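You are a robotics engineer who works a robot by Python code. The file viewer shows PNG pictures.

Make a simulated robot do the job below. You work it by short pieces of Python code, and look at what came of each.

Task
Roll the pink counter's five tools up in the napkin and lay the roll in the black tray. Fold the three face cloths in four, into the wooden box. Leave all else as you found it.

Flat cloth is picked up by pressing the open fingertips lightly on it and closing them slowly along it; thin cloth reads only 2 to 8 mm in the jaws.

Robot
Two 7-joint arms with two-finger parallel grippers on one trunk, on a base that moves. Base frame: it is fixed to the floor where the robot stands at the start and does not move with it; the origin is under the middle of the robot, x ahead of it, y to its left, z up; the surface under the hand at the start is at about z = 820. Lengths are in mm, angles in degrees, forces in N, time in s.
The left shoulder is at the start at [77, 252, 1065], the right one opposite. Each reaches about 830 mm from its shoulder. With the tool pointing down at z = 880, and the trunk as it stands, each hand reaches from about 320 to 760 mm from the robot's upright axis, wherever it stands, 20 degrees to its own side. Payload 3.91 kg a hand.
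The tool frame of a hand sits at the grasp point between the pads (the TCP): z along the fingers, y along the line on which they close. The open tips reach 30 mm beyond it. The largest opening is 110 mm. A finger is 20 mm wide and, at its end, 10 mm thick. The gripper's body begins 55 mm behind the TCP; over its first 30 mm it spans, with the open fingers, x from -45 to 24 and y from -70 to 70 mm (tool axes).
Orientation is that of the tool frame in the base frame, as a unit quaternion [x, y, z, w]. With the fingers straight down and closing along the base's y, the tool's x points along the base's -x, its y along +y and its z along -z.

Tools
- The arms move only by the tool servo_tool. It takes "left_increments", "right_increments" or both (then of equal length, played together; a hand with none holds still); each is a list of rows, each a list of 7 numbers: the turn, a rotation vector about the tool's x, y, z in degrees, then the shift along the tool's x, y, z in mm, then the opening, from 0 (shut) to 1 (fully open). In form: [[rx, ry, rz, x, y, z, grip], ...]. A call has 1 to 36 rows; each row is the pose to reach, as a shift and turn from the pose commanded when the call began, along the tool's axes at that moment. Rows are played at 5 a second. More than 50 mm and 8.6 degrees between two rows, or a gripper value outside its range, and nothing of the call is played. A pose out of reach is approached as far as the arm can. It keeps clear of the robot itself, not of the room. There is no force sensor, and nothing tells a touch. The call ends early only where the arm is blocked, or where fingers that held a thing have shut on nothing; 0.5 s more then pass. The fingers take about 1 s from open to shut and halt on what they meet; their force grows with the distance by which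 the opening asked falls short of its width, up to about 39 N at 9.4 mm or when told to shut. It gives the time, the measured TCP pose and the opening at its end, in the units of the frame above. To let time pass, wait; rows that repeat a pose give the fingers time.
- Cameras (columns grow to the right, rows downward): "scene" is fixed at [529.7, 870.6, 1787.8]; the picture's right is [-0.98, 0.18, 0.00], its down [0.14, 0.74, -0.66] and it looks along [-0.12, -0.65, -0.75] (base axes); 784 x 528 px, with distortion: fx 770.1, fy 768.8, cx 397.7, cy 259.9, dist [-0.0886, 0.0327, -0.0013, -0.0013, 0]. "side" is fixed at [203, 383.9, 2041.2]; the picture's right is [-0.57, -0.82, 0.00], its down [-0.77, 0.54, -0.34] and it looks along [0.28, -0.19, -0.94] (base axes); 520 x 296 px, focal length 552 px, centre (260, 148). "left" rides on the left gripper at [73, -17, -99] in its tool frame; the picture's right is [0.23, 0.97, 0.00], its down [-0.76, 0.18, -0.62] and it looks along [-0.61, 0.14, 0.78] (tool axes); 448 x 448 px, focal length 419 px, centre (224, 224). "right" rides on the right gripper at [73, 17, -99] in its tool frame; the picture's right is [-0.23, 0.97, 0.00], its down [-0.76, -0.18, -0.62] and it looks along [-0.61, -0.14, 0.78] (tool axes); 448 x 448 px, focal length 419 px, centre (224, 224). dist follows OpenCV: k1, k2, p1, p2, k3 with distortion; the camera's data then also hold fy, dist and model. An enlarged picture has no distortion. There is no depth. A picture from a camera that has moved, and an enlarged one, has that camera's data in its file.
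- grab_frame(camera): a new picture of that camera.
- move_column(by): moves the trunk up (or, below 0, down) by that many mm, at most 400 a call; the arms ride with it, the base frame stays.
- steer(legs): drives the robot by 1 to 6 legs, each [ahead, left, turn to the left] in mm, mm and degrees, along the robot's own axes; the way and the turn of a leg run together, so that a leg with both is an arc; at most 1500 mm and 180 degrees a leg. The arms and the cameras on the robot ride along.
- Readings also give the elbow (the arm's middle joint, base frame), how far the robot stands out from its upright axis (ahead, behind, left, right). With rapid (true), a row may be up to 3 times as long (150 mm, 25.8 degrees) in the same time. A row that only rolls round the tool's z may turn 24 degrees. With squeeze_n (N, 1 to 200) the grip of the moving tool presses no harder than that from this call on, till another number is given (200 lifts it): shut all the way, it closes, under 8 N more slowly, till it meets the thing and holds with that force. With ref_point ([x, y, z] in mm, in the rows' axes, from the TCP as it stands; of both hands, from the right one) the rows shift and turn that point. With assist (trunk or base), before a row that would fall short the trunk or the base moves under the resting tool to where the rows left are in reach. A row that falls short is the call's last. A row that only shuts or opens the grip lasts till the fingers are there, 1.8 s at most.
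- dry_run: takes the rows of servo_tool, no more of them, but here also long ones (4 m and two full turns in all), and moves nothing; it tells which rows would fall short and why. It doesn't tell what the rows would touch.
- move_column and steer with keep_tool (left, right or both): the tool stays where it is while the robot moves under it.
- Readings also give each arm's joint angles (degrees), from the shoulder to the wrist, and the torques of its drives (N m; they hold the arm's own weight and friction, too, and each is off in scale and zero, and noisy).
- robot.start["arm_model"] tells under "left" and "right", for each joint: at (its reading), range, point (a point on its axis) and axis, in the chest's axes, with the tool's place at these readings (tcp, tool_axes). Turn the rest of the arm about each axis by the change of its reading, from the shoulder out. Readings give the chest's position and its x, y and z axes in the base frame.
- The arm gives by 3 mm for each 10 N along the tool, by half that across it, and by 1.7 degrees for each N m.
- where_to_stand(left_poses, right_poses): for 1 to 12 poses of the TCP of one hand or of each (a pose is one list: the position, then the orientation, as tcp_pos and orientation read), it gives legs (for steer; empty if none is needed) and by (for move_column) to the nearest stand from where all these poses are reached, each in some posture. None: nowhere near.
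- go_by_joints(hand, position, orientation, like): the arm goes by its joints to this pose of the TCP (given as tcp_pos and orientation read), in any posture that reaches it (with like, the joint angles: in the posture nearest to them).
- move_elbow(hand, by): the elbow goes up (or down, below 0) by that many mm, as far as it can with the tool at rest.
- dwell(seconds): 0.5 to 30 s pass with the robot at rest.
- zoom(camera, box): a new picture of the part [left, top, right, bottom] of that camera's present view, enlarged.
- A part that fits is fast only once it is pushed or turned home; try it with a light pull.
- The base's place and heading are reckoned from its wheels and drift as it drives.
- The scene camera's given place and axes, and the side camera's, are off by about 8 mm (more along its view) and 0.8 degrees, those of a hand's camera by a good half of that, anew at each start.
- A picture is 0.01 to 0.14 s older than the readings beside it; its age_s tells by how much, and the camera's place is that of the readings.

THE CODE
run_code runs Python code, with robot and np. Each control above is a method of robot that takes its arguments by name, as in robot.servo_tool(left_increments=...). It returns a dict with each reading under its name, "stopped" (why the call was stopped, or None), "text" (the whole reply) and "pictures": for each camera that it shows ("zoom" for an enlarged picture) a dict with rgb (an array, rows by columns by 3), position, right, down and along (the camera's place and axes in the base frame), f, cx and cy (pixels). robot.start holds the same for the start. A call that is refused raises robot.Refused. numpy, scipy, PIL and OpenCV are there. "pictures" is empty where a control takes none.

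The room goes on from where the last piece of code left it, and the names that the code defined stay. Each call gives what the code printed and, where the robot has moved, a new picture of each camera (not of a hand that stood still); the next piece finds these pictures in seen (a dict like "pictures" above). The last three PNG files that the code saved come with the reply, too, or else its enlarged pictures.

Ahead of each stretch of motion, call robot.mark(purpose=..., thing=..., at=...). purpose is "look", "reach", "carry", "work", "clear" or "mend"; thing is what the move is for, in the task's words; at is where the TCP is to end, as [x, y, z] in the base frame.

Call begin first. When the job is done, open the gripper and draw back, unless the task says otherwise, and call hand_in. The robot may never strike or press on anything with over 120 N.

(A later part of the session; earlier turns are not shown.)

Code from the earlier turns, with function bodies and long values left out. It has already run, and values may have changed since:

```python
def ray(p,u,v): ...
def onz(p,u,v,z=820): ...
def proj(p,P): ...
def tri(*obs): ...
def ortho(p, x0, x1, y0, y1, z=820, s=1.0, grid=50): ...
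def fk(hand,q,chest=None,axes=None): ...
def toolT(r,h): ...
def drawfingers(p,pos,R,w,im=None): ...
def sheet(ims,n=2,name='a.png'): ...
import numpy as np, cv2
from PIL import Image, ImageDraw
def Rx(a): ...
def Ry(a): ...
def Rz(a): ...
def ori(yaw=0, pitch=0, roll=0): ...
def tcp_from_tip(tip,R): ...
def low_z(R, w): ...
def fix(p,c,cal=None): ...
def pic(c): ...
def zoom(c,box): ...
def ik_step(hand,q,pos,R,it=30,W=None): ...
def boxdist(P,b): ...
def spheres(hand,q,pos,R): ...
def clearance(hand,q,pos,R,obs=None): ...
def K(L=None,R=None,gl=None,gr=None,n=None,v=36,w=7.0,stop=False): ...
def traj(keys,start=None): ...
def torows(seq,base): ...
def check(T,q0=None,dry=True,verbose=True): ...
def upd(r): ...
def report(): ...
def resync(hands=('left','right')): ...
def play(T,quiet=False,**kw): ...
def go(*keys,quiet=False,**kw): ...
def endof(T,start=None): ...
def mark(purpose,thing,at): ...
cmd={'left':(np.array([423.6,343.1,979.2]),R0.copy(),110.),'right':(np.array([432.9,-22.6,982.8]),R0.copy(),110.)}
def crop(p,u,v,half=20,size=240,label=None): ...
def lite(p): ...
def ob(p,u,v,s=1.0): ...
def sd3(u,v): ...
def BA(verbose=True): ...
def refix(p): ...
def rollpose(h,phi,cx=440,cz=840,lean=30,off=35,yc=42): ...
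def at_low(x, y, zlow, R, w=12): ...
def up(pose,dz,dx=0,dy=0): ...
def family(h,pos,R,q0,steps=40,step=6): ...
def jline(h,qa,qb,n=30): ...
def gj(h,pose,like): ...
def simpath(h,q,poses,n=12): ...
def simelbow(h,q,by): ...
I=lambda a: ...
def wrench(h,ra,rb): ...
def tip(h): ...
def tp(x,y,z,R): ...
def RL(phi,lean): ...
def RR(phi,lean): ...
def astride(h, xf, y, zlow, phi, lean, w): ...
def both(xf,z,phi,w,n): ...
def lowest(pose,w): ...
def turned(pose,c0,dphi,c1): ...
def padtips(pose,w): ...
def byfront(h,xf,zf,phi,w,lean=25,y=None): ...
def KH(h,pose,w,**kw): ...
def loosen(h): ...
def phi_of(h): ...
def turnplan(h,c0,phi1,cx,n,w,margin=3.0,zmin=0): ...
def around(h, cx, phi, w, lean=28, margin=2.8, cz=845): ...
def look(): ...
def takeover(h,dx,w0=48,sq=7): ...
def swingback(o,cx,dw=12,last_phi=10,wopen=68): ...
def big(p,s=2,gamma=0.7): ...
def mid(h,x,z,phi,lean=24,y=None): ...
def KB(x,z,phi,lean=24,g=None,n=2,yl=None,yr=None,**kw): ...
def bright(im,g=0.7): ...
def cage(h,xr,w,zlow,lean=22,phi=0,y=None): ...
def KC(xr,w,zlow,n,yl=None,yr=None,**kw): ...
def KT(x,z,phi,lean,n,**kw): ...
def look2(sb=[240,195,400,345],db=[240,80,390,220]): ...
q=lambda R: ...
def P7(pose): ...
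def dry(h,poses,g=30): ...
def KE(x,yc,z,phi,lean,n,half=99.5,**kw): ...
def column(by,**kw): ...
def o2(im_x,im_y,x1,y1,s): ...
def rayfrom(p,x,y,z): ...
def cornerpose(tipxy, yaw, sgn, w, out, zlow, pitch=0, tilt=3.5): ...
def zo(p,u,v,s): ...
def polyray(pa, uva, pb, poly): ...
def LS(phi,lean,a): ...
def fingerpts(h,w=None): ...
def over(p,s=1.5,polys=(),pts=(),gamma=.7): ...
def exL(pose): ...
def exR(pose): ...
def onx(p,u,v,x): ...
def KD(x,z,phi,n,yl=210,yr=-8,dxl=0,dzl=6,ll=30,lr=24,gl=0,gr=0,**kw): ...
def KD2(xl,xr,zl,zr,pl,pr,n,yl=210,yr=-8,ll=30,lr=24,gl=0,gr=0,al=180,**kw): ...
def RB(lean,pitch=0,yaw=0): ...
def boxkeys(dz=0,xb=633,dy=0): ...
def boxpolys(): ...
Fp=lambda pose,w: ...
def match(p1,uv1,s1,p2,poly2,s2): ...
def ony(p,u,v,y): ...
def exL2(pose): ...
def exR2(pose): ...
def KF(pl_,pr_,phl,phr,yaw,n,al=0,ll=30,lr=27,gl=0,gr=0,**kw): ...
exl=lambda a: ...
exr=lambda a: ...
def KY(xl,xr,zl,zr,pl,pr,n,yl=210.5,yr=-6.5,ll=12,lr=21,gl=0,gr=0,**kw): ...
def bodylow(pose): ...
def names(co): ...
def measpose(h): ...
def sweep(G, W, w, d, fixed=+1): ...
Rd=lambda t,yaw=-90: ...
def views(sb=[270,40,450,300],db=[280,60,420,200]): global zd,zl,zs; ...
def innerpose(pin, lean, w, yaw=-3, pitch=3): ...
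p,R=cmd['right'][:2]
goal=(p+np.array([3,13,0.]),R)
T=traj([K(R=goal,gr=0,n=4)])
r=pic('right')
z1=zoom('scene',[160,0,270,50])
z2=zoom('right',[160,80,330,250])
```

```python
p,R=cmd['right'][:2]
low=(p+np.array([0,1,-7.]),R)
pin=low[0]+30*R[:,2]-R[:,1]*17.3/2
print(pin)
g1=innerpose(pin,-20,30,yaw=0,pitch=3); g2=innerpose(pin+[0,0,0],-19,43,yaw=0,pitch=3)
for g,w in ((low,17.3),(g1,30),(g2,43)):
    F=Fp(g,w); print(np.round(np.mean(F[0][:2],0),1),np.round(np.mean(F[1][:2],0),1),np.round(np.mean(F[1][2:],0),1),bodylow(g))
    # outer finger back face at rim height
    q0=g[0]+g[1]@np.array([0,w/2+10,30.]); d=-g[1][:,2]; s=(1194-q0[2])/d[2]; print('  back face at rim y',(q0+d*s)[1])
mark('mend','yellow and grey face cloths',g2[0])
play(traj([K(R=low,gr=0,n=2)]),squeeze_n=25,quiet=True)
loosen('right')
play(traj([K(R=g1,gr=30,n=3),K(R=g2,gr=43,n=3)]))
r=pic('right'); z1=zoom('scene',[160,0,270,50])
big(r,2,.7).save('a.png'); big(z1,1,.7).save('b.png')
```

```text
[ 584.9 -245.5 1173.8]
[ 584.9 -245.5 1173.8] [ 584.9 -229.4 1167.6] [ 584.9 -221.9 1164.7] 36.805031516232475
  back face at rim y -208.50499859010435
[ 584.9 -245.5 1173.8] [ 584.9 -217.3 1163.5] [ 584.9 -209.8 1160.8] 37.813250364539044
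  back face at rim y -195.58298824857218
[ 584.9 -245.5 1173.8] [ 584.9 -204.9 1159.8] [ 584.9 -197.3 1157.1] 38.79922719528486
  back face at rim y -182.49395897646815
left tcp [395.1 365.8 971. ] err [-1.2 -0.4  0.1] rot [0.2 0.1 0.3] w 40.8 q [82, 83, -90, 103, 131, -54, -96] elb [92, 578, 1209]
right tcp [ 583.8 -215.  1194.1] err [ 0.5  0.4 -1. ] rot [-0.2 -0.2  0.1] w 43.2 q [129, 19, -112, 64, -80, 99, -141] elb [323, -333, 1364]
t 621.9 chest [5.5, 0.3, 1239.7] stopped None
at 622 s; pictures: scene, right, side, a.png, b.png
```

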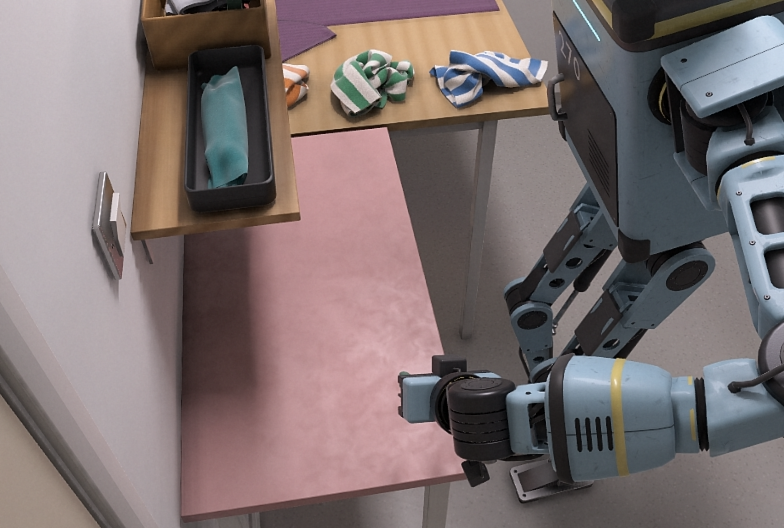

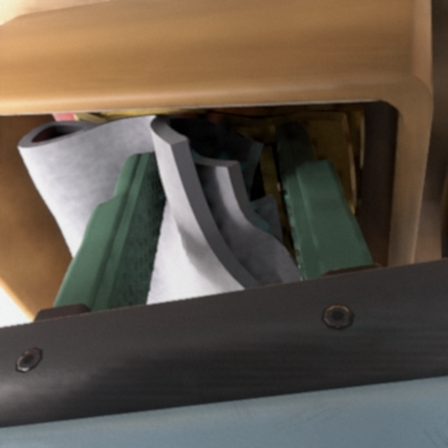

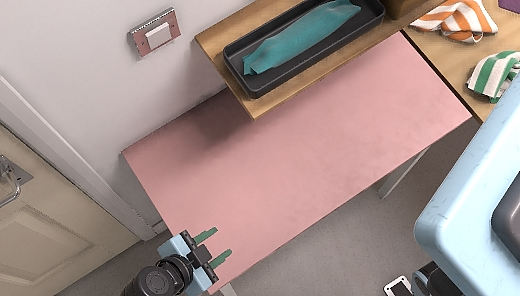

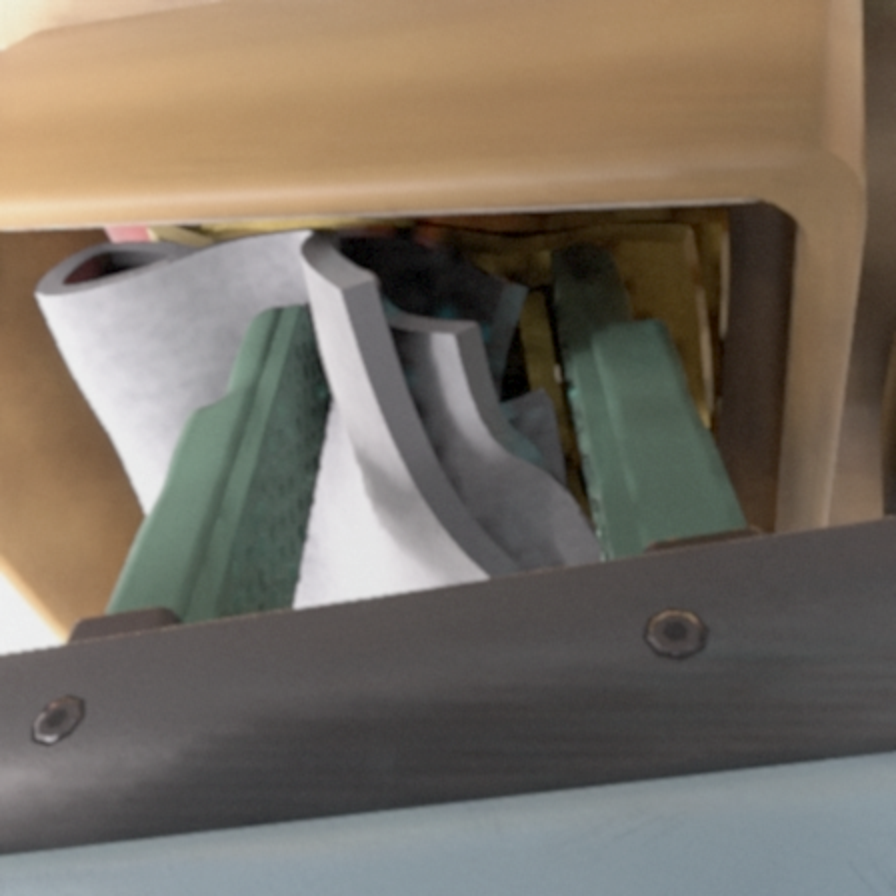

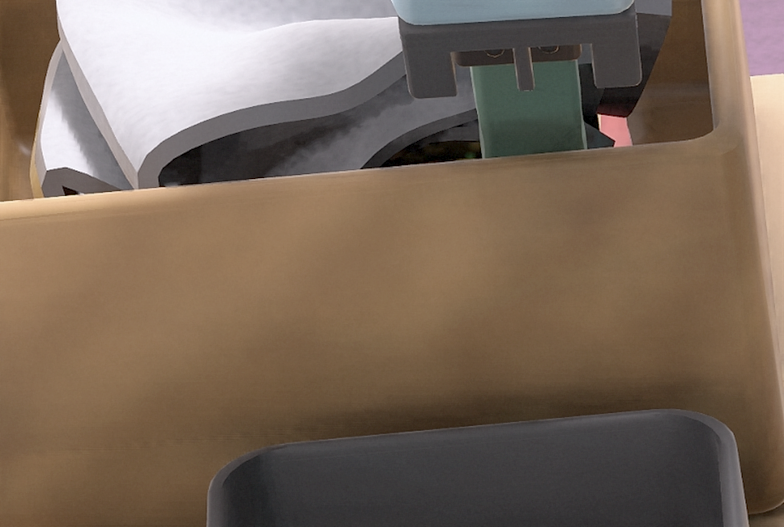

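```python
p,R=cmd['right'][:2]
u1=(p+np.array([0,3,22.]),R)
v=tp(596,-182,1245,RB(-28,2,-25))
T=traj([K(R=u1,gr=45,n=3),K(R=v,gr=80,n=6)])
for a in T['right']:
    F=Fp(a[:2],a[2]); print(np.round(np.mean(F[0][:2],0),1),np.round(np.mean(F[1][2:],0),1),round(a[2],1),bodylow(a[:2]))
check(T)
```

```text
[ 584.9 -245.2 1179.4] [ 584.9 -196.3 1162.6] 43.7 44.3543511704936
[ 584.9 -244.5 1187.5] [ 584.9 -195.1 1170.5] 44.3 52.353919590146006
[ 584.9 -243.5 1196.1] [ 584.9 -193.4 1178.8] 45.0 62.427067967570565
[ 585.  -242.3 1206.6] [ 586.7 -186.9 1186.9] 50.8 72.50408725104148
[ 584.8 -237.6 1219.3] [ 591.5 -177.5 1196.2] 56.7 84.93309122246728
[ 584.  -230.6 1232.7] [ 598.2 -167.1 1205.7] 62.5 99.49750263213923
[ 582.6 -223.1 1245.2] [ 605.5 -157.1 1214.3] 68.3 113.72928074507467
[ 580.8 -216.8 1255.5] [ 612.  -149.  1221.1] 74.2 126.5317916097656
[ 579.1 -214.  1262. ] [ 616.3 -143.6 1224.6] 80.0 134.8098410186028
right 9 rows; ikerr 0.2 q [133, -1, -121, 38, -75, 109, -129] elbow [322, -222, 1385] {'box': (45, 'body', 0)}
dry: every row is in reach
at 622 s; pictures: scene, side
```

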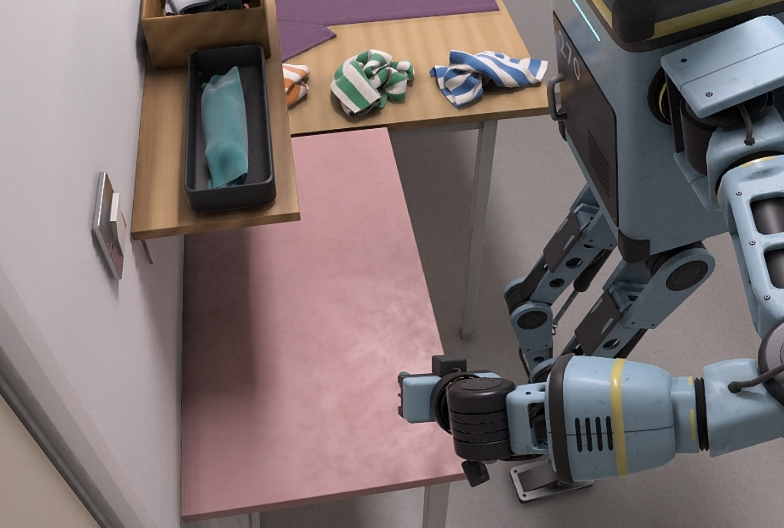

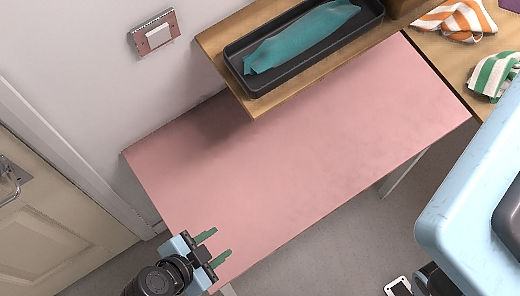

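```python
u1=(p+np.array([0,3,34.]),R)
v=tp(596,-182,1247,RB(-28,2,-25))
T=traj([K(R=u1,gr=45,n=4),K(R=v,gr=80,n=5)])
mark('clear','yellow and grey face cloths',v[0])
play(T)
r=pic('right'); z1=zoom('scene',[160,0,270,50]); rA=r
big(r,2,.7).save('a.png'); big(z1,1,.7).save('b.png')
```

```text
left tcp [395.2 365.9 971. ] err [-1.1 -0.3  0.1] rot [0.2 0.1 0.3] w 40.8 q [82, 83, -90, 103, 131, -54, -96] elb [92, 578, 1209]
right tcp [ 595.1 -167.1 1271.2] err [ 0.   0.4 -2.1] rot [-0.3 -0.1 -0. ] w 80.2 q [131, 0, -115, 38, -81, 111, -128] elb [326, -226, 1378]
t 624.2 chest [5.7, 0.5, 1239.7] stopped None
at 624 s; pictures: scene, right, side, a.png, b.png
```

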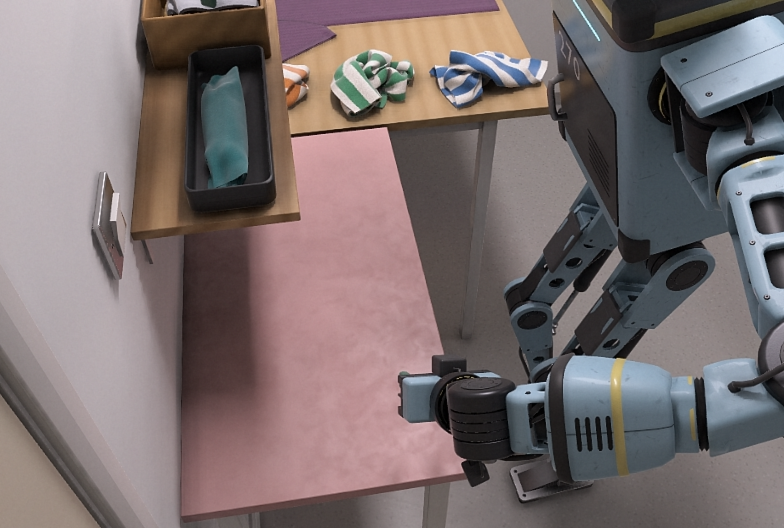

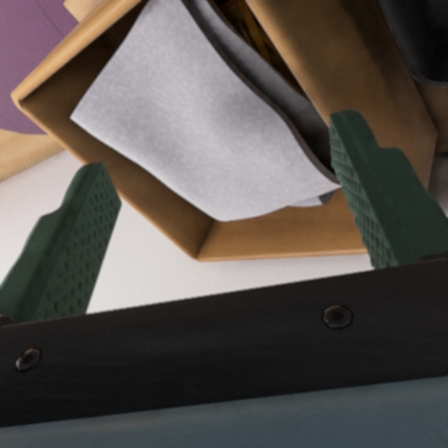

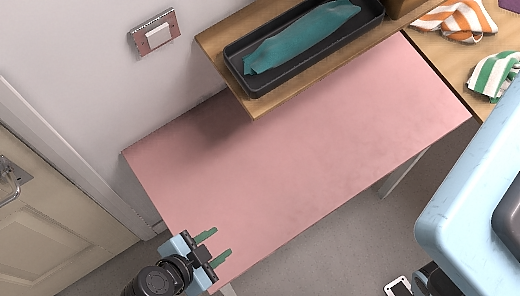

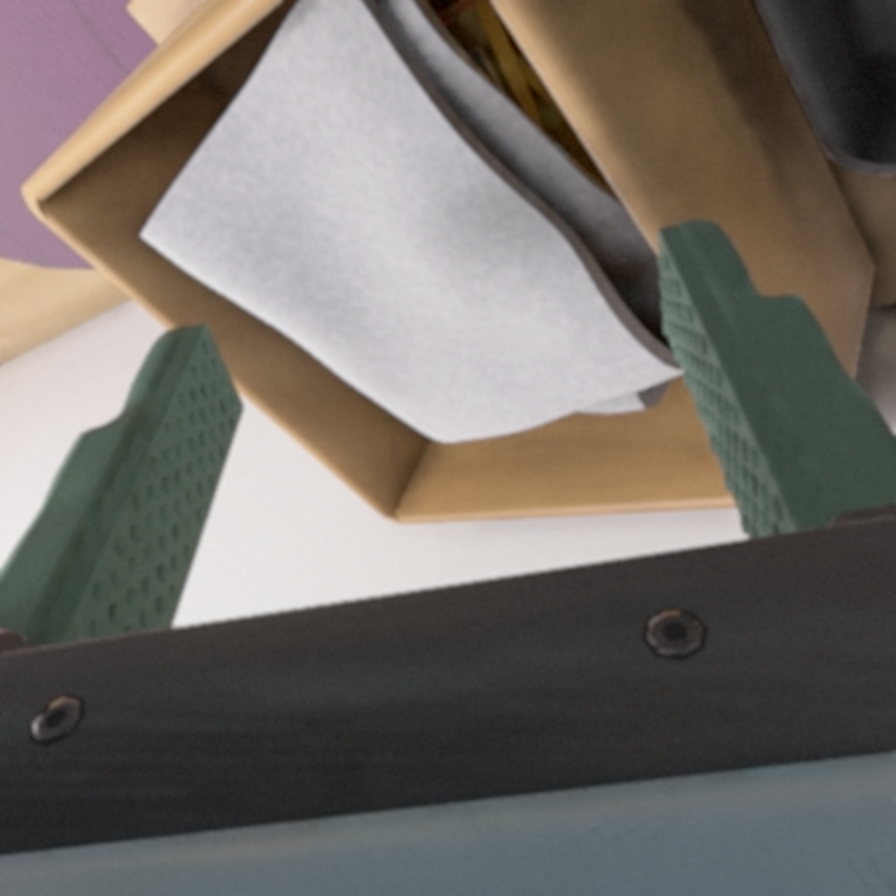

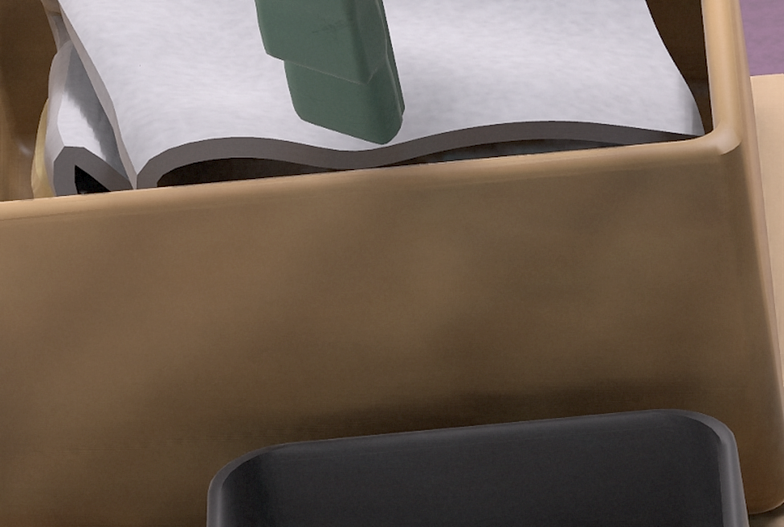

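```python
print(rA['position'],rA['along'])
def campose(pose):
    p,R=pose
    return dict(position=p+R@np.array([73,17,-99.]),right=R@np.array([-.23,.97,0]),down=R@np.array([-.76,-.18,-.62]),along=R@np.array([-.61,-.14,.78]),f=419,cx=224,cy=224)
def pj(c,P):
    d=np.array(P)-c['position']; z=d@c['along']; return np.round([c['cx']+c['f']*(d@c['right'])/z, c['cy']+c['f']*(d@c['down'])/z])
pts=[(570,-195,1162),(560,-200,1185),(570,-295,1175),(690,-185,1170),(690,-300,1170)]
for args in [((596,-182,1247),(-28,2,-25)),((590,-190,1240),(-20,-15,-10)),((580,-200,1240),(-15,-22,0)),((570,-200,1235),(-15,-25,0)),((560,-200,1235),(-20,-20,0)),((555,-200,1235),(-20,-10,0))]:
    pose=tp(*args[0],RB(*args[1])); c=campose(pose)
    print(args,np.round(c['position']),[tuple(pj(c,P)) for P in pts])
```

```text
[ 531.6  -75.4 1335.2] [ 0.5 -0.7 -0.5]
((596, -182, 1247), (-28, 2, -25)) [ 533.  -80. 1336.] [(np.float64(237.0), np.float64(-10.0)), (np.float64(194.0), np.float64(4.0)), (np.float64(109.0), np.float64(88.0)), (np.float64(374.0), np.float64(177.0)), (np.float64(230.0), np.float64(207.0))]
((590, -190, 1240), (-20, -15, -10)) [ 556. -119. 1367.] [(np.float64(259.0), np.float64(68.0)), (np.float64(225.0), np.float64(61.0)), (np.float64(101.0), np.float64(135.0)), (np.float64(347.0), np.float64(274.0)), (np.float64(185.0), np.float64(293.0))]
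((580, -200, 1240), (-15, -22, 0)) [ 561. -146. 1378.] [(np.float64(281.0), np.float64(112.0)), (np.float64(256.0), np.float64(96.0)), (np.float64(106.0), np.float64(149.0)), (np.float64(333.0), np.float64(327.0)), (np.float64(157.0), np.float64(328.0))]
((570, -200, 1235), (-15, -25, 0)) [ 558. -145. 1373.] [(np.float64(284.0), np.float64(140.0)), (np.float64(258.0), np.float64(125.0)), (np.float64(108.0), np.float64(175.0)), (np.float64(337.0), np.float64(359.0)), (np.float64(157.0), np.float64(356.0))]
((560, -200, 1235), (-20, -20, 0)) [ 536. -134. 1367.] [(np.float64(297.0), np.float64(146.0)), (np.float64(270.0), np.float64(136.0)), (np.float64(126.0), np.float64(175.0)), (np.float64(345.0), np.float64(357.0)), (np.float64(175.0), np.float64(342.0))]
((555, -200, 1235), (-20, -10, 0)) [ 506. -136. 1360.] [(np.float64(295.0), np.float64(132.0)), (np.float64(268.0), np.float64(129.0)), (np.float64(121.0), np.float64(157.0)), (np.float64(337.0), np.float64(324.0)), (np.float64(176.0), np.float64(309.0))]
at 624 s; pictures: none, as the robot has not moved
```

```python
v=tp(560,-200,1243,RB(-20,-17,-3))
T=traj([K(R=v,gr=90,n=6)])
for a in T['right']:
    F=Fp(a[:2],a[2]); print(np.round(np.mean(F[0][:2],0),1),np.round(np.mean(F[1][2:],0),1),round(a[2],1),bodylow(a[:2]))
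check(T)
```

```text
[ 576.2 -217.7 1263.6] [ 610.  -144.  1225.4] 81.7 134.61998207258307
[ 572.2 -223.  1262.7] [ 600.3 -145.  1224.3] 83.3 129.34429145246827
[ 567.6 -228.8 1261.5] [ 588.7 -146.5 1223.7] 85.0 122.45300351427272
[ 563.3 -234.5 1260.1] [ 577.4 -148.2 1223.9] 86.7 115.56830265700773
[ 559.7 -239.2 1259. ] [ 568.1 -149.7 1224.5] 88.3 109.6970539530439
[ 557.6 -242.2 1258.4] [ 562.8 -150.3 1224.9] 90.0 107.40460078711908
right 6 rows; ikerr 9.3 q [135, -3, -147, 30, -40, 115, -159] elbow [321, -217, 1387] {}
dry: right hand would fall short: row 5, 6 (row 5: joint 3, 6 at its end (1 is at the shoulder); short by 3.0 mm and 4.0 degrees; no clear posture reaches the last pose from here; it does with the base 100.0 mm ahead and 0.0 to the left; it does with the tool turned by [19.0, -23.0, 2.0] degrees about the base axes; with assist the robot looks for a place from which the rows are in reach)
at 624 s; pictures: scene, side
```

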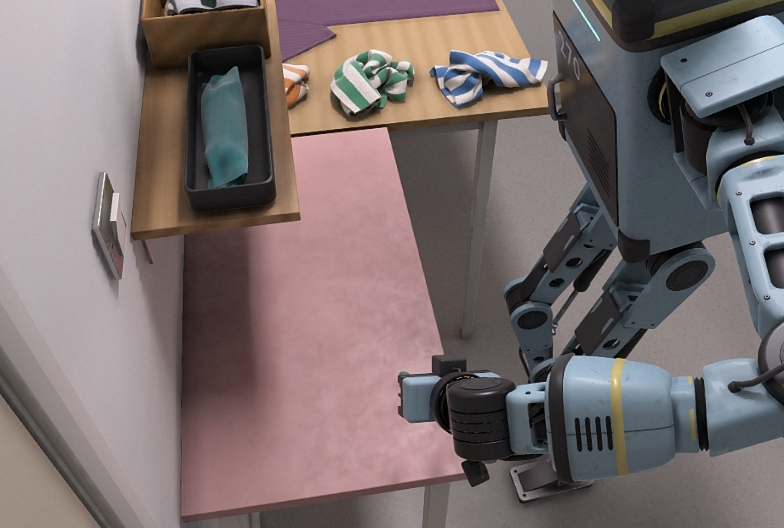

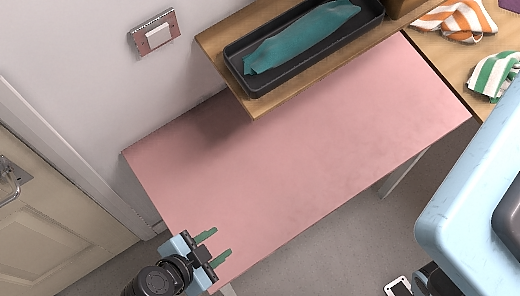

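```python
for args in [((575,-195,1243),(-20,-6,-10)),((570,-195,1243),(-20,-4,-10)),((578,-200,1243),(-16,-8,-10)),((572,-190,1240),(-24,-4,-10))]:
    pose=tp(*args[0],RB(*args[1])); c=campose(pose)
    print(args,np.round(c['position']),[tuple(int(x) for x in pj(c,P)) for P in pts])
    T=traj([K(R=pose,gr=90,n=5)]); check(T,dry=False)
```

```text
((575, -195, 1243), (-20, -6, -10)) [ 520. -123. 1361.] [(277, 69), (246, 69), (114, 129), (355, 261), (198, 272)]
right 5 rows; ikerr 0.2 q [133, 4, -118, 38, -67, 113, -144] elbow [323, -250, 1386] {}
((570, -195, 1243), (-20, -4, -10)) [ 510. -123. 1359.] [(279, 73), (249, 75), (116, 131), (355, 260), (200, 269)]
right 5 rows; ikerr 0.1 q [133, 8, -113, 46, -71, 112, -139] elbow [321, -270, 1389] {}
((578, -200, 1243), (-16, -8, -10)) [ 527. -137. 1368.] [(274, 69), (246, 66), (107, 135), (356, 263), (193, 283)]
right 5 rows; ikerr 0.0 q [132, 3, -121, 32, -62, 113, -148] elbow [326, -246, 1381] {}
((572, -190, 1240), (-24, -4, -10)) [ 512. -110. 1351.] [(277, 71), (244, 74), (118, 124), (354, 261), (201, 263)]
right 5 rows; ikerr 0.2 q [133, 5, -117, 44, -71, 112, -140] elbow [322, -252, 1389] {}
at 624 s; pictures: none, as the robot has not moved
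```

```python
v=tp(570,-195,1243,RB(-20,-5,-10))
T=traj([K(R=v,gr=95,n=5)])
mark('look','yellow and grey face cloths',v[0])
play(T)
r=pic('right'); rB=r; z1=zoom('right',[190,0,350,160]); zB=z1
big(r,2,.7).save('a.png'); big(z1,2,.55).save('b.png')
```

```text
left tcp [395.1 365.7 971. ] err [-1.2 -0.5  0.1] rot [0.2 0.1 0.3] w 40.8 q [82, 83, -90, 103, 131, -54, -96] elb [92, 578, 1210]
right tcp [ 572.5 -185.1 1269.9] err [-0.1  0.1 -1.3] rot [ 0.1 -0.1  0. ] w 95.2 q [132, 7, -113, 44, -72, 113, -140] elb [323, -267, 1386]
t 625.6 chest [5.4, 0.1, 1239.9] stopped None
at 626 s; pictures: scene, right, side, a.png, b.png
```

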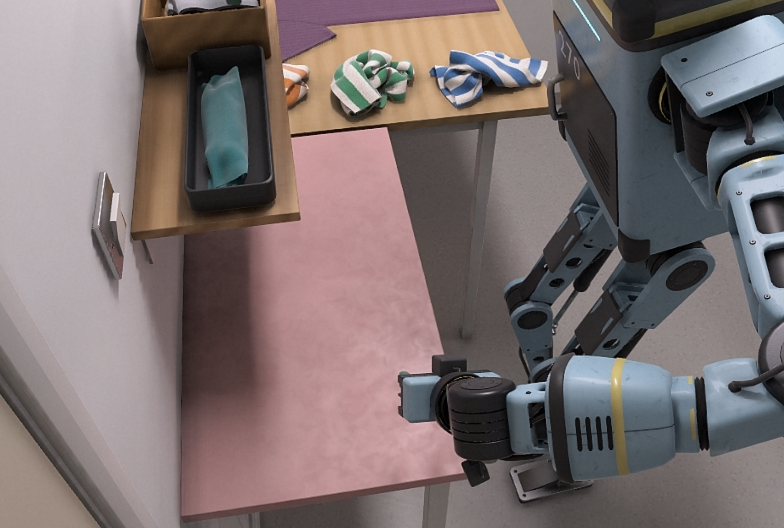

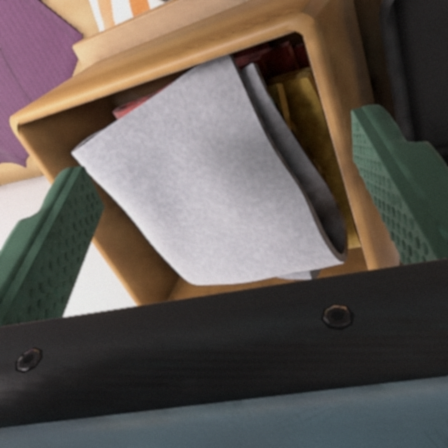

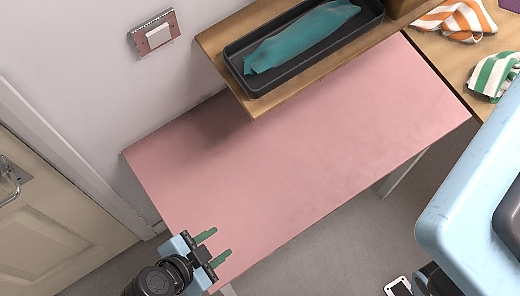

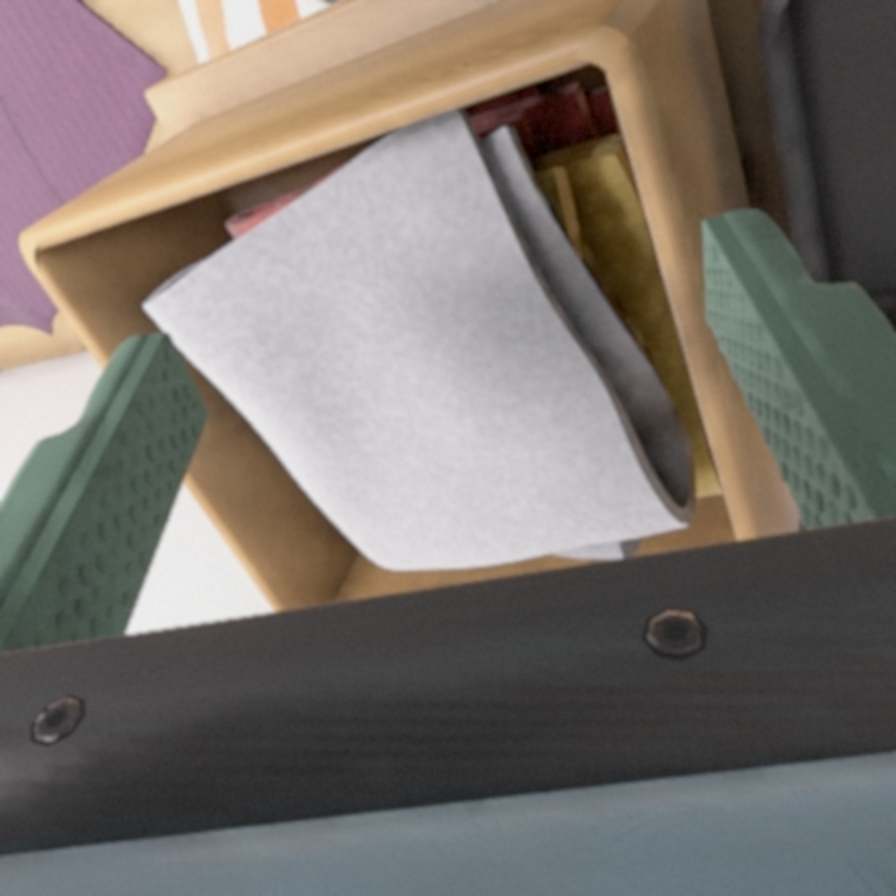

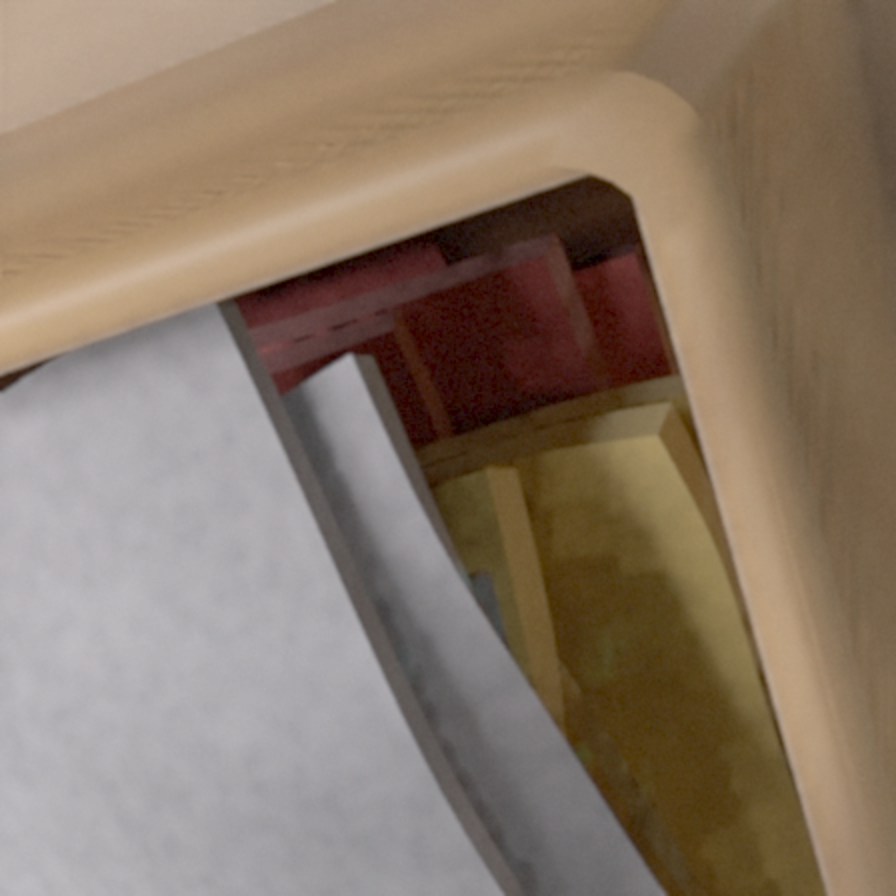

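```python
for nm,(u,v),zs in [('yL1',(490,470),(1160,1165)),('yL3',(660,435),(1155,1160)),('gL2',(352,355),(1175,1183)),('gL1 at rim',(220,303),(1180,1188)),('g low corner',(480,575),(1165,1172)),('red1',(560,238),(1135,1140)),('red2',(640,255),(1125,1130)),('red3',(392,320),(1140,1144)),('red4',(440,245),(1122,1126))]:
    print(nm,[np.round(onz(*zo(zB,u,v,2),z),1) for z in zs])
# triangulate grey points between rA and rB
for nm,a,b in [('grey fold corner',(140,236),(143,304)),('loop end',(684,372),(690,522)),('far -y corner',(445,441),(385,568)),('lower loop',(645,408),(623,558))]:
    print(nm,tri(zo(rA,*a,2),zo(rB,*b,2)))
zz=zoom('right',[130,20,290,180]); zB2=zz; big(zz,2,.6).save('a.png')
zs=zoom('scene',[160,0,270,50]); big(zs,1,.7).save('b.png')
zz=zoom('right',[220,150,380,310]); big(zz,2,.6).save('c.png')
```

```text
yL1 [array([ 573.4, -194.8, 1160. ]), array([ 571.8, -192.9, 1165. ])]
yL3 [array([ 576.2, -180.7, 1155. ]), array([ 574.6, -179.3, 1160. ])]
gL2 [array([ 556.3, -197.1, 1175. ]), array([ 554.4, -193.8, 1183. ])]
gL1 at rim [array([ 548. , -204.1, 1180. ]), array([ 546.4, -200.3, 1188. ])]
g low corner [array([ 580.7, -197. , 1165. ]), array([ 578.2, -194.3, 1172. ])]
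red1 [array([ 562. , -190.3, 1135. ]), array([ 560.9, -188.7, 1140. ])]
red2 [array([ 568.2, -186.4, 1125. ]), array([ 567., -185., 1130.])]
red3 [array([ 563. , -206.6, 1140. ]), array([ 562.1, -205. , 1144. ])]
red4 [array([ 561.8, -206.2, 1122. ]), array([ 560.9, -204.8, 1126. ])]
grey fold corner (array([ 565.5, -306.9, 1199.4]), [0.6, 0.6])
loop end (array([ 657.8, -175.8, 1203.1]), [1.0, 1.0])
far -y corner (array([ 689.7, -296.7, 1182.7]), [0.7, 0.7])
lower loop (array([ 679.9, -202.2, 1192.2]), [0.5, 0.5])
at 626 s; pictures: a.png, b.png, c.png
```

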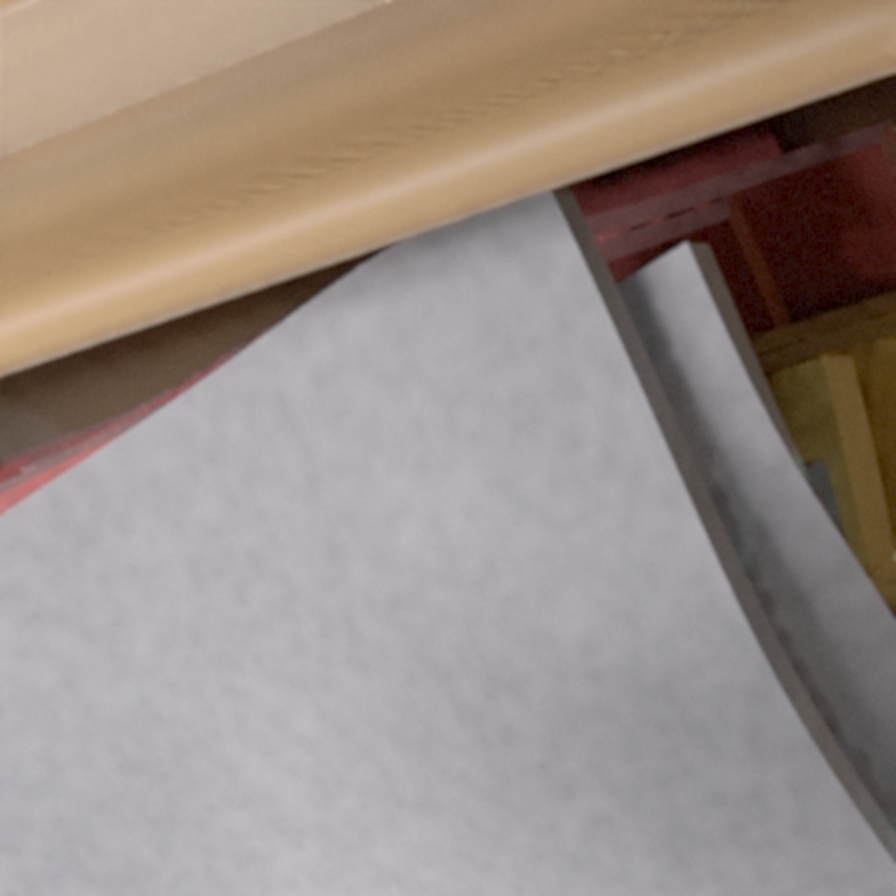

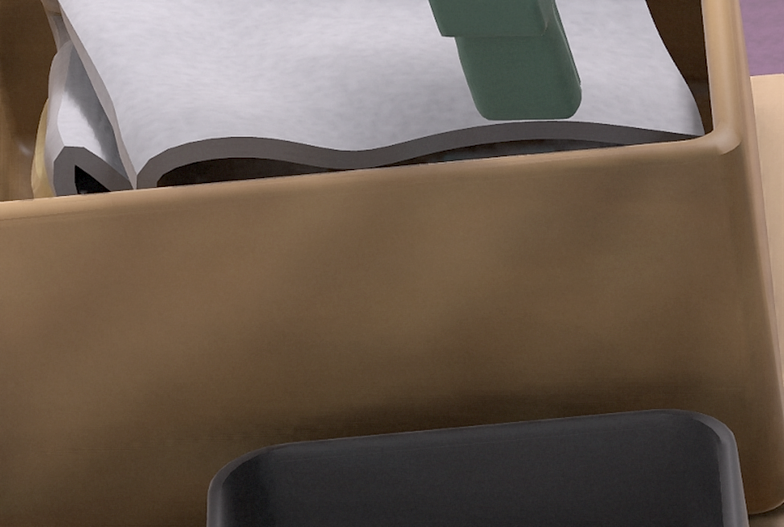

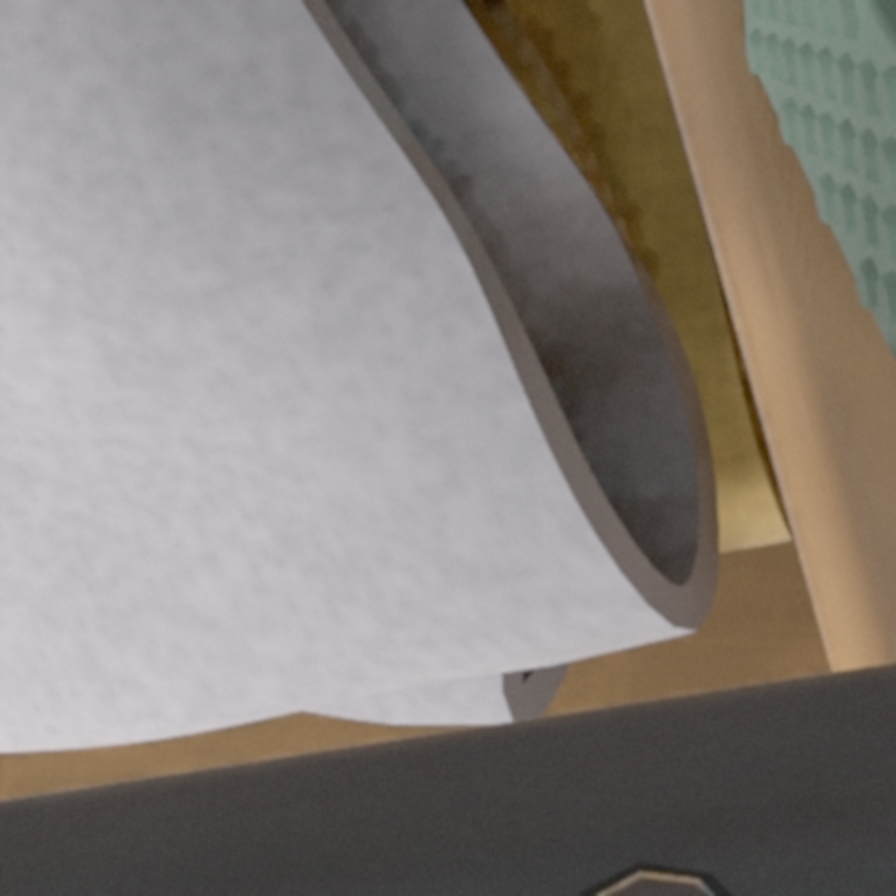

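```python
edgeB=[(462,113),(492,190),(535,275),(585,360),(615,425),(645,478),(670,512)]
im=big(zs,1.5,.7); d=ImageDraw.Draw(im)
for (u,v) in edgeB:
    for z in range(1170,1216,5):
        P=onz(*zo(rB,u,v,2),z); a,b=((proj(zs,np.array([P]))+.5)*1.5-.5)[0]
        d.ellipse([a-2,b-2,a+2,b+2],outline=(255,0,0) if z%10==0 else (0,255,255))
        if z==1190: d.text((a+4,b-5),'1190',fill=(255,255,0))
    print([np.round(onz(*zo(rB,u,v,2),z),0) for z in (1180,1190,1200)])
im.crop((0,0,1176,450)).save('a.png')
im=big(rA,2,.7); d=ImageDraw.Draw(im)
for (u,v) in edgeB+[(200,360),(280,460),(340,535),(250,228),(330,170)]:
    for z in range(1170,1216,5):
        P=onz(*zo(rB,u,v,2),z); a,b=((proj(rA,np.array([P]))+.5)*2-.5)[0]
        d.ellipse([a-2,b-2,a+2,b+2],outline=(255,0,0) if z%10==0 else (0,255,255))
        if z==1190: d.text((a+4,b-5),'1190',fill=(0,0,255))
im.save('b.png')
```

```text
[array([ 549., -204., 1180.]), array([ 547., -199., 1190.]), array([ 545., -194., 1200.])]
[array([ 568., -204., 1180.]), array([ 565., -199., 1190.]), array([ 562., -195., 1200.])]
[array([ 591., -201., 1180.]), array([ 587., -197., 1190.]), array([ 583., -192., 1200.])]
[array([ 618., -197., 1180.]), array([ 612., -193., 1190.]), array([ 606., -188., 1200.])]
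[array([ 640., -195., 1180.]), array([ 633., -191., 1190.]), array([ 626., -187., 1200.])]
[array([ 660., -192., 1180.]), array([ 652., -188., 1190.]), array([ 643., -184., 1200.])]
[array([ 673., -189., 1180.]), array([ 664., -185., 1190.]), array([ 655., -181., 1200.])]
at 626 s; pictures: a.png, b.png
```

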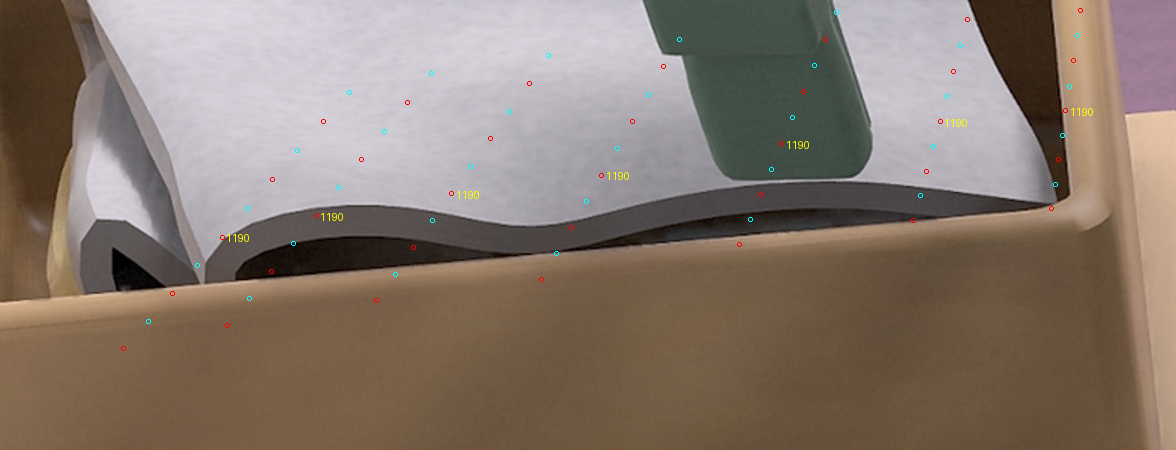

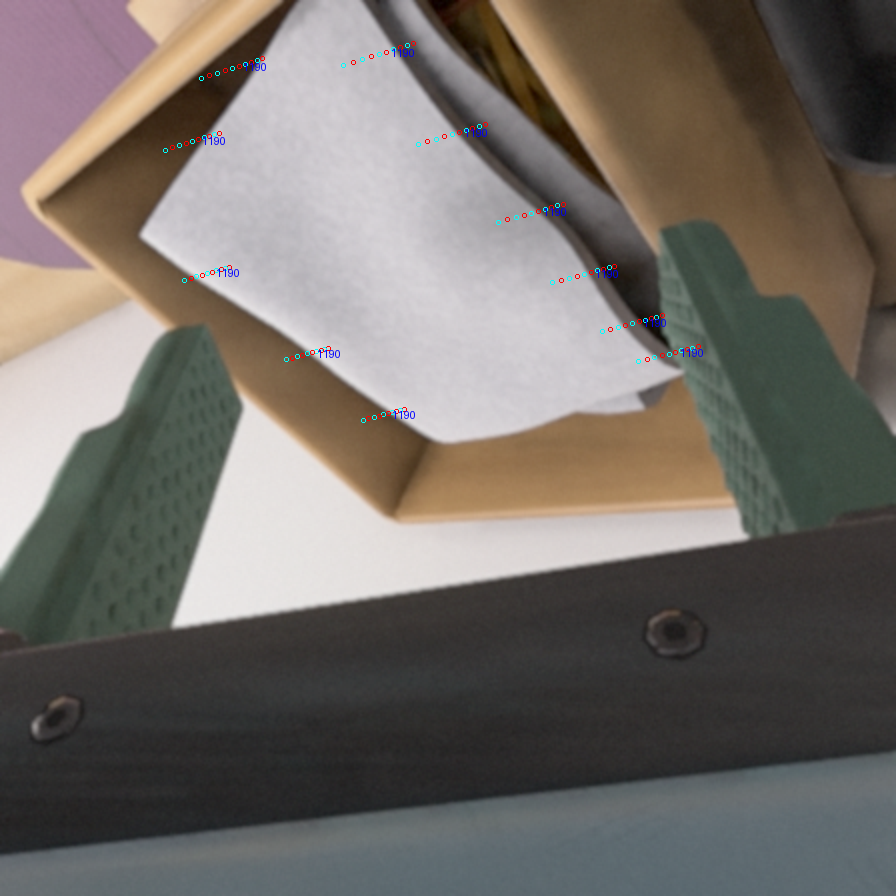

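```python
Rs=RB(0,5,0)
a=tp(604,-217,1205,Rs); b=tp(607,-217,1174,Rs); c=tp(625,-215,1174,Rs)
T=traj([K(R=a,gr=20,n=5),K(R=b,gr=20,n=4,stop=True),K(R=c,gr=20,n=5)])
for q in T['right']:
    F=Fp(q[:2],q[2]); print(np.round(np.mean(F[0][2:],0),1),np.round(np.mean(F[1][2:],0),1),round(q[2],1),bodylow(q[:2]))
check(T)
```

```text
[ 568.5 -244.3 1251. ] [ 582.8 -153.3 1224.1] 80.0 117.68370892926191
[ 579.6 -244.  1237.9] [ 588.4 -165.  1222.1] 65.0 113.28093055774207
[ 591.  -243.2 1224.9] [ 594.9 -177.7 1218.2] 50.0 106.79971386728471
[ 599.8 -240.6 1213.7] [ 600.7 -189.6 1212.2] 35.0 100.45543441633754
[ 604. -235. 1205.] [ 604. -199. 1205.] 20.0 93.58481151185447
[ 605.2 -235.  1195.9] [ 605.2 -199.  1195.9] 20.0 84.51582928324274
[ 606.1 -235.  1185.7] [ 606.1 -199.  1185.7] 20.0 74.32904953086654
[ 606.8 -235.  1177.4] [ 606.8 -199.  1177.4] 20.0 66.02015076898397
[ 607. -235. 1174.] [ 607. -199. 1174.] 20.0 62.58481151185447
[ 608.7 -234.8 1174. ] [ 608.7 -198.8 1174. ] 20.0 62.58481151185447
[ 612.8 -234.4 1174. ] [ 612.8 -198.4 1174. ] 20.0 62.58481151185447
[ 617.9 -233.8 1174. ] [ 617.9 -197.8 1174. ] 20.0 62.58481151185447
[ 622.4 -233.3 1174. ] [ 622.4 -197.3 1174. ] 20.0 62.58481151185447
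[ 625. -233. 1174.] [ 625. -197. 1174.] 20.0 62.58481151185447
right 14 rows; ikerr 0.1 q [126, 20, -107, 51, -71, 92, -151] elbow [327, -339, 1348] {}
dry: every row is in reach
at 626 s; pictures: scene, side
```

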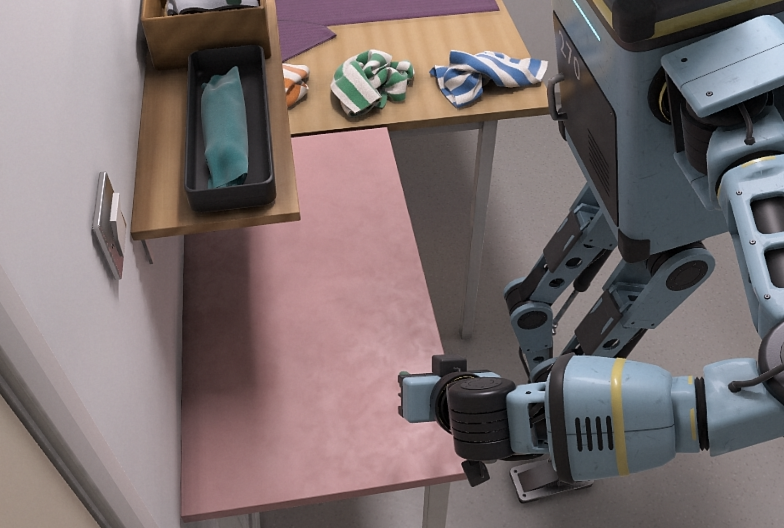

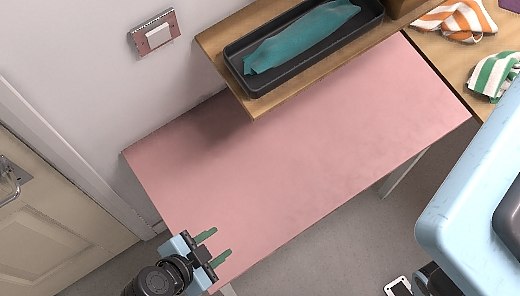

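```python
mark('mend','grey face cloth',c[0])
play(traj([K(R=a,gr=20,n=5),K(R=b,gr=20,n=4,stop=True)]))
r=pic('right'); r1=r; zs1=zoom('scene',[160,0,270,50])
big(r,2,.7).save('a.png'); big(zs1,1,.7).save('b.png')
```

```text
left tcp [395.  365.5 971.2] err [-1.3 -0.7  0.3] rot [0.2 0.1 0.3] w 40.8 q [82, 83, -90, 103, 131, -54, -96] elb [92, 578, 1210]
right tcp [ 604.5 -218.1 1203. ] err [ 0.1 -1.1 -0.9] rot [-0.1 -0.  -0.1] w 30.3 q [126, 24, -106, 59, -72, 92, -147] elb [319, -362, 1351]
t 627.9 chest [5.2, 0.0, 1239.9] stopped None
at 628 s; pictures: scene, right, side, a.png, b.png
```

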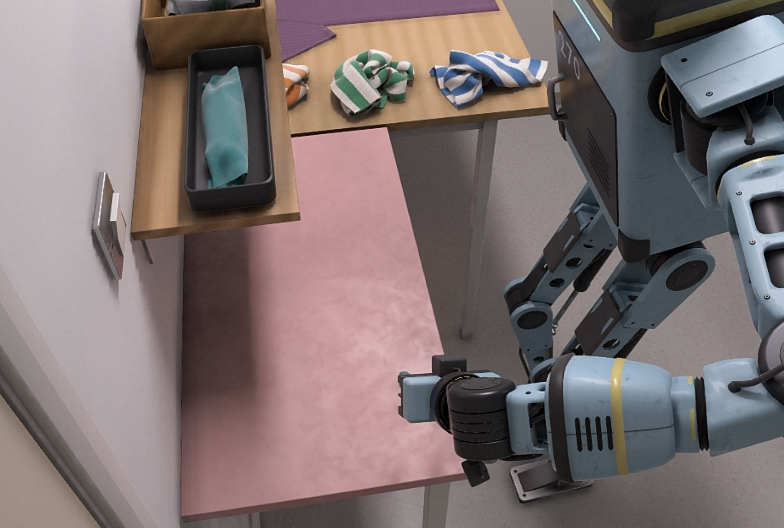

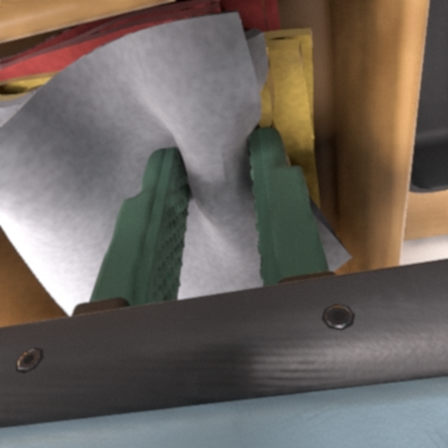

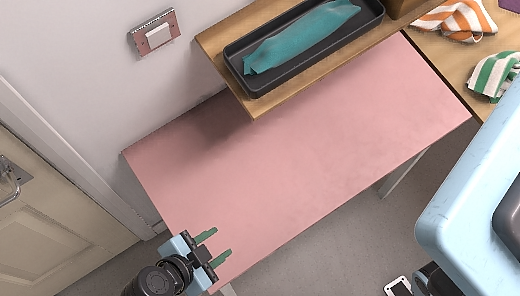

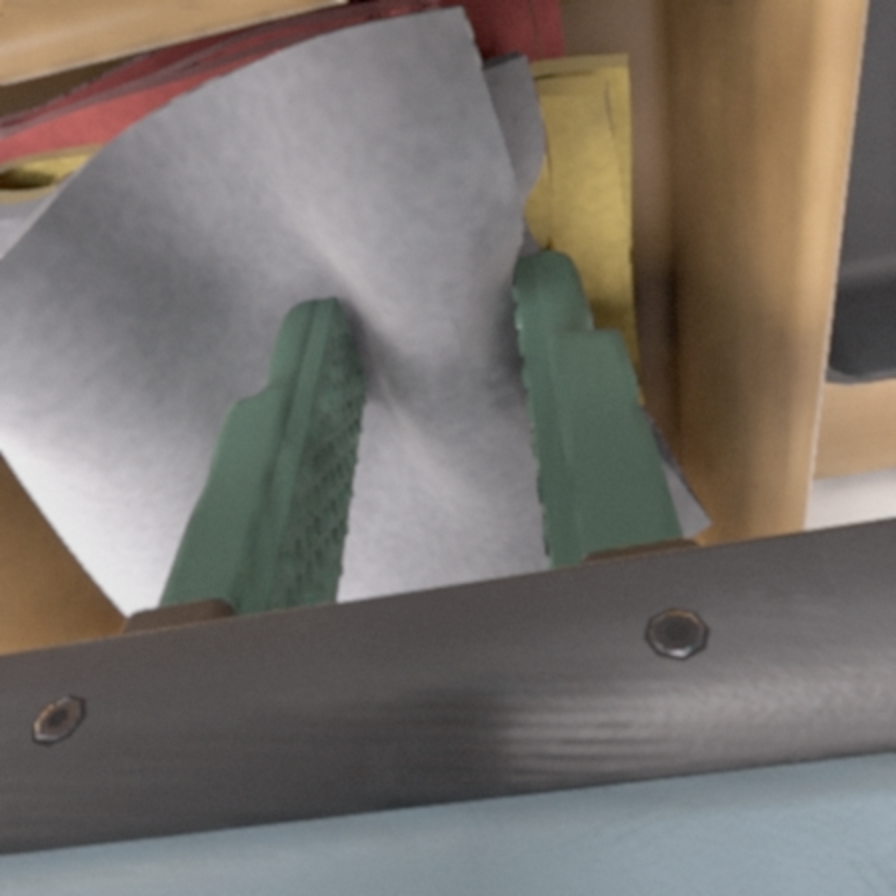

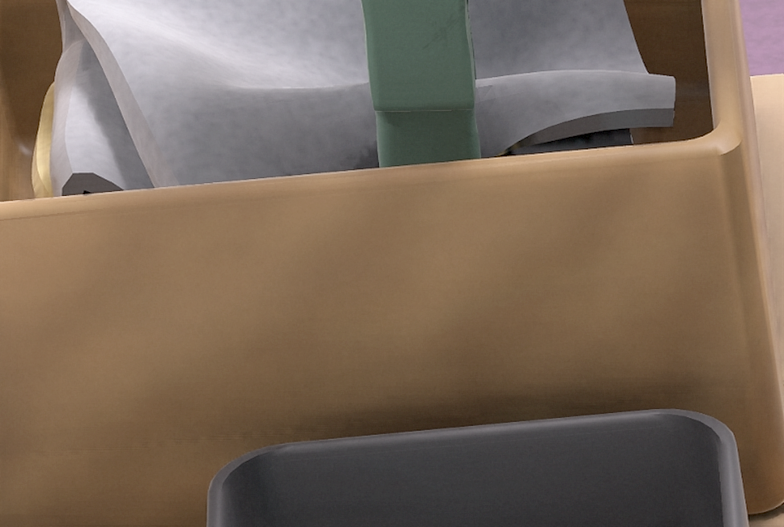

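```python
print(tri(zo(r1,462,8,2),zo(zs1,674,76,1)))
print(tri(zo(r1,526,56,2),zo(zs1,632,130,1)))
for nm,(u,v),z in [('yL4',(628,56),1152),('yL3',(604,74),1156),('gL2',(526,56),1176),('gL1',(462,8),1183)]:
    print(nm,np.round(onz(*zo(r1,u,v,2),z),1))
zz=zoom('right',[190,0,350,160]); big(zz,2,.6).save('a.png')
rr=robot.grab_frame(camera='right'); print({k:v for k,v in rr.items() if 'gripper' in k})
```

```text
(array([ 553.4, -201.6, 1188.3]), [1.4, 1.4])
(array([ 563.6, -194.8, 1180.4]), [1.6, 1.6])
yL4 [ 575.8 -177.3 1152. ]
yL3 [ 576.2 -182.  1156. ]
gL2 [ 563.5 -194.5 1176. ]
gL1 [ 553.5 -201.6 1183. ]
{}
at 631 s; pictures: a.png
```

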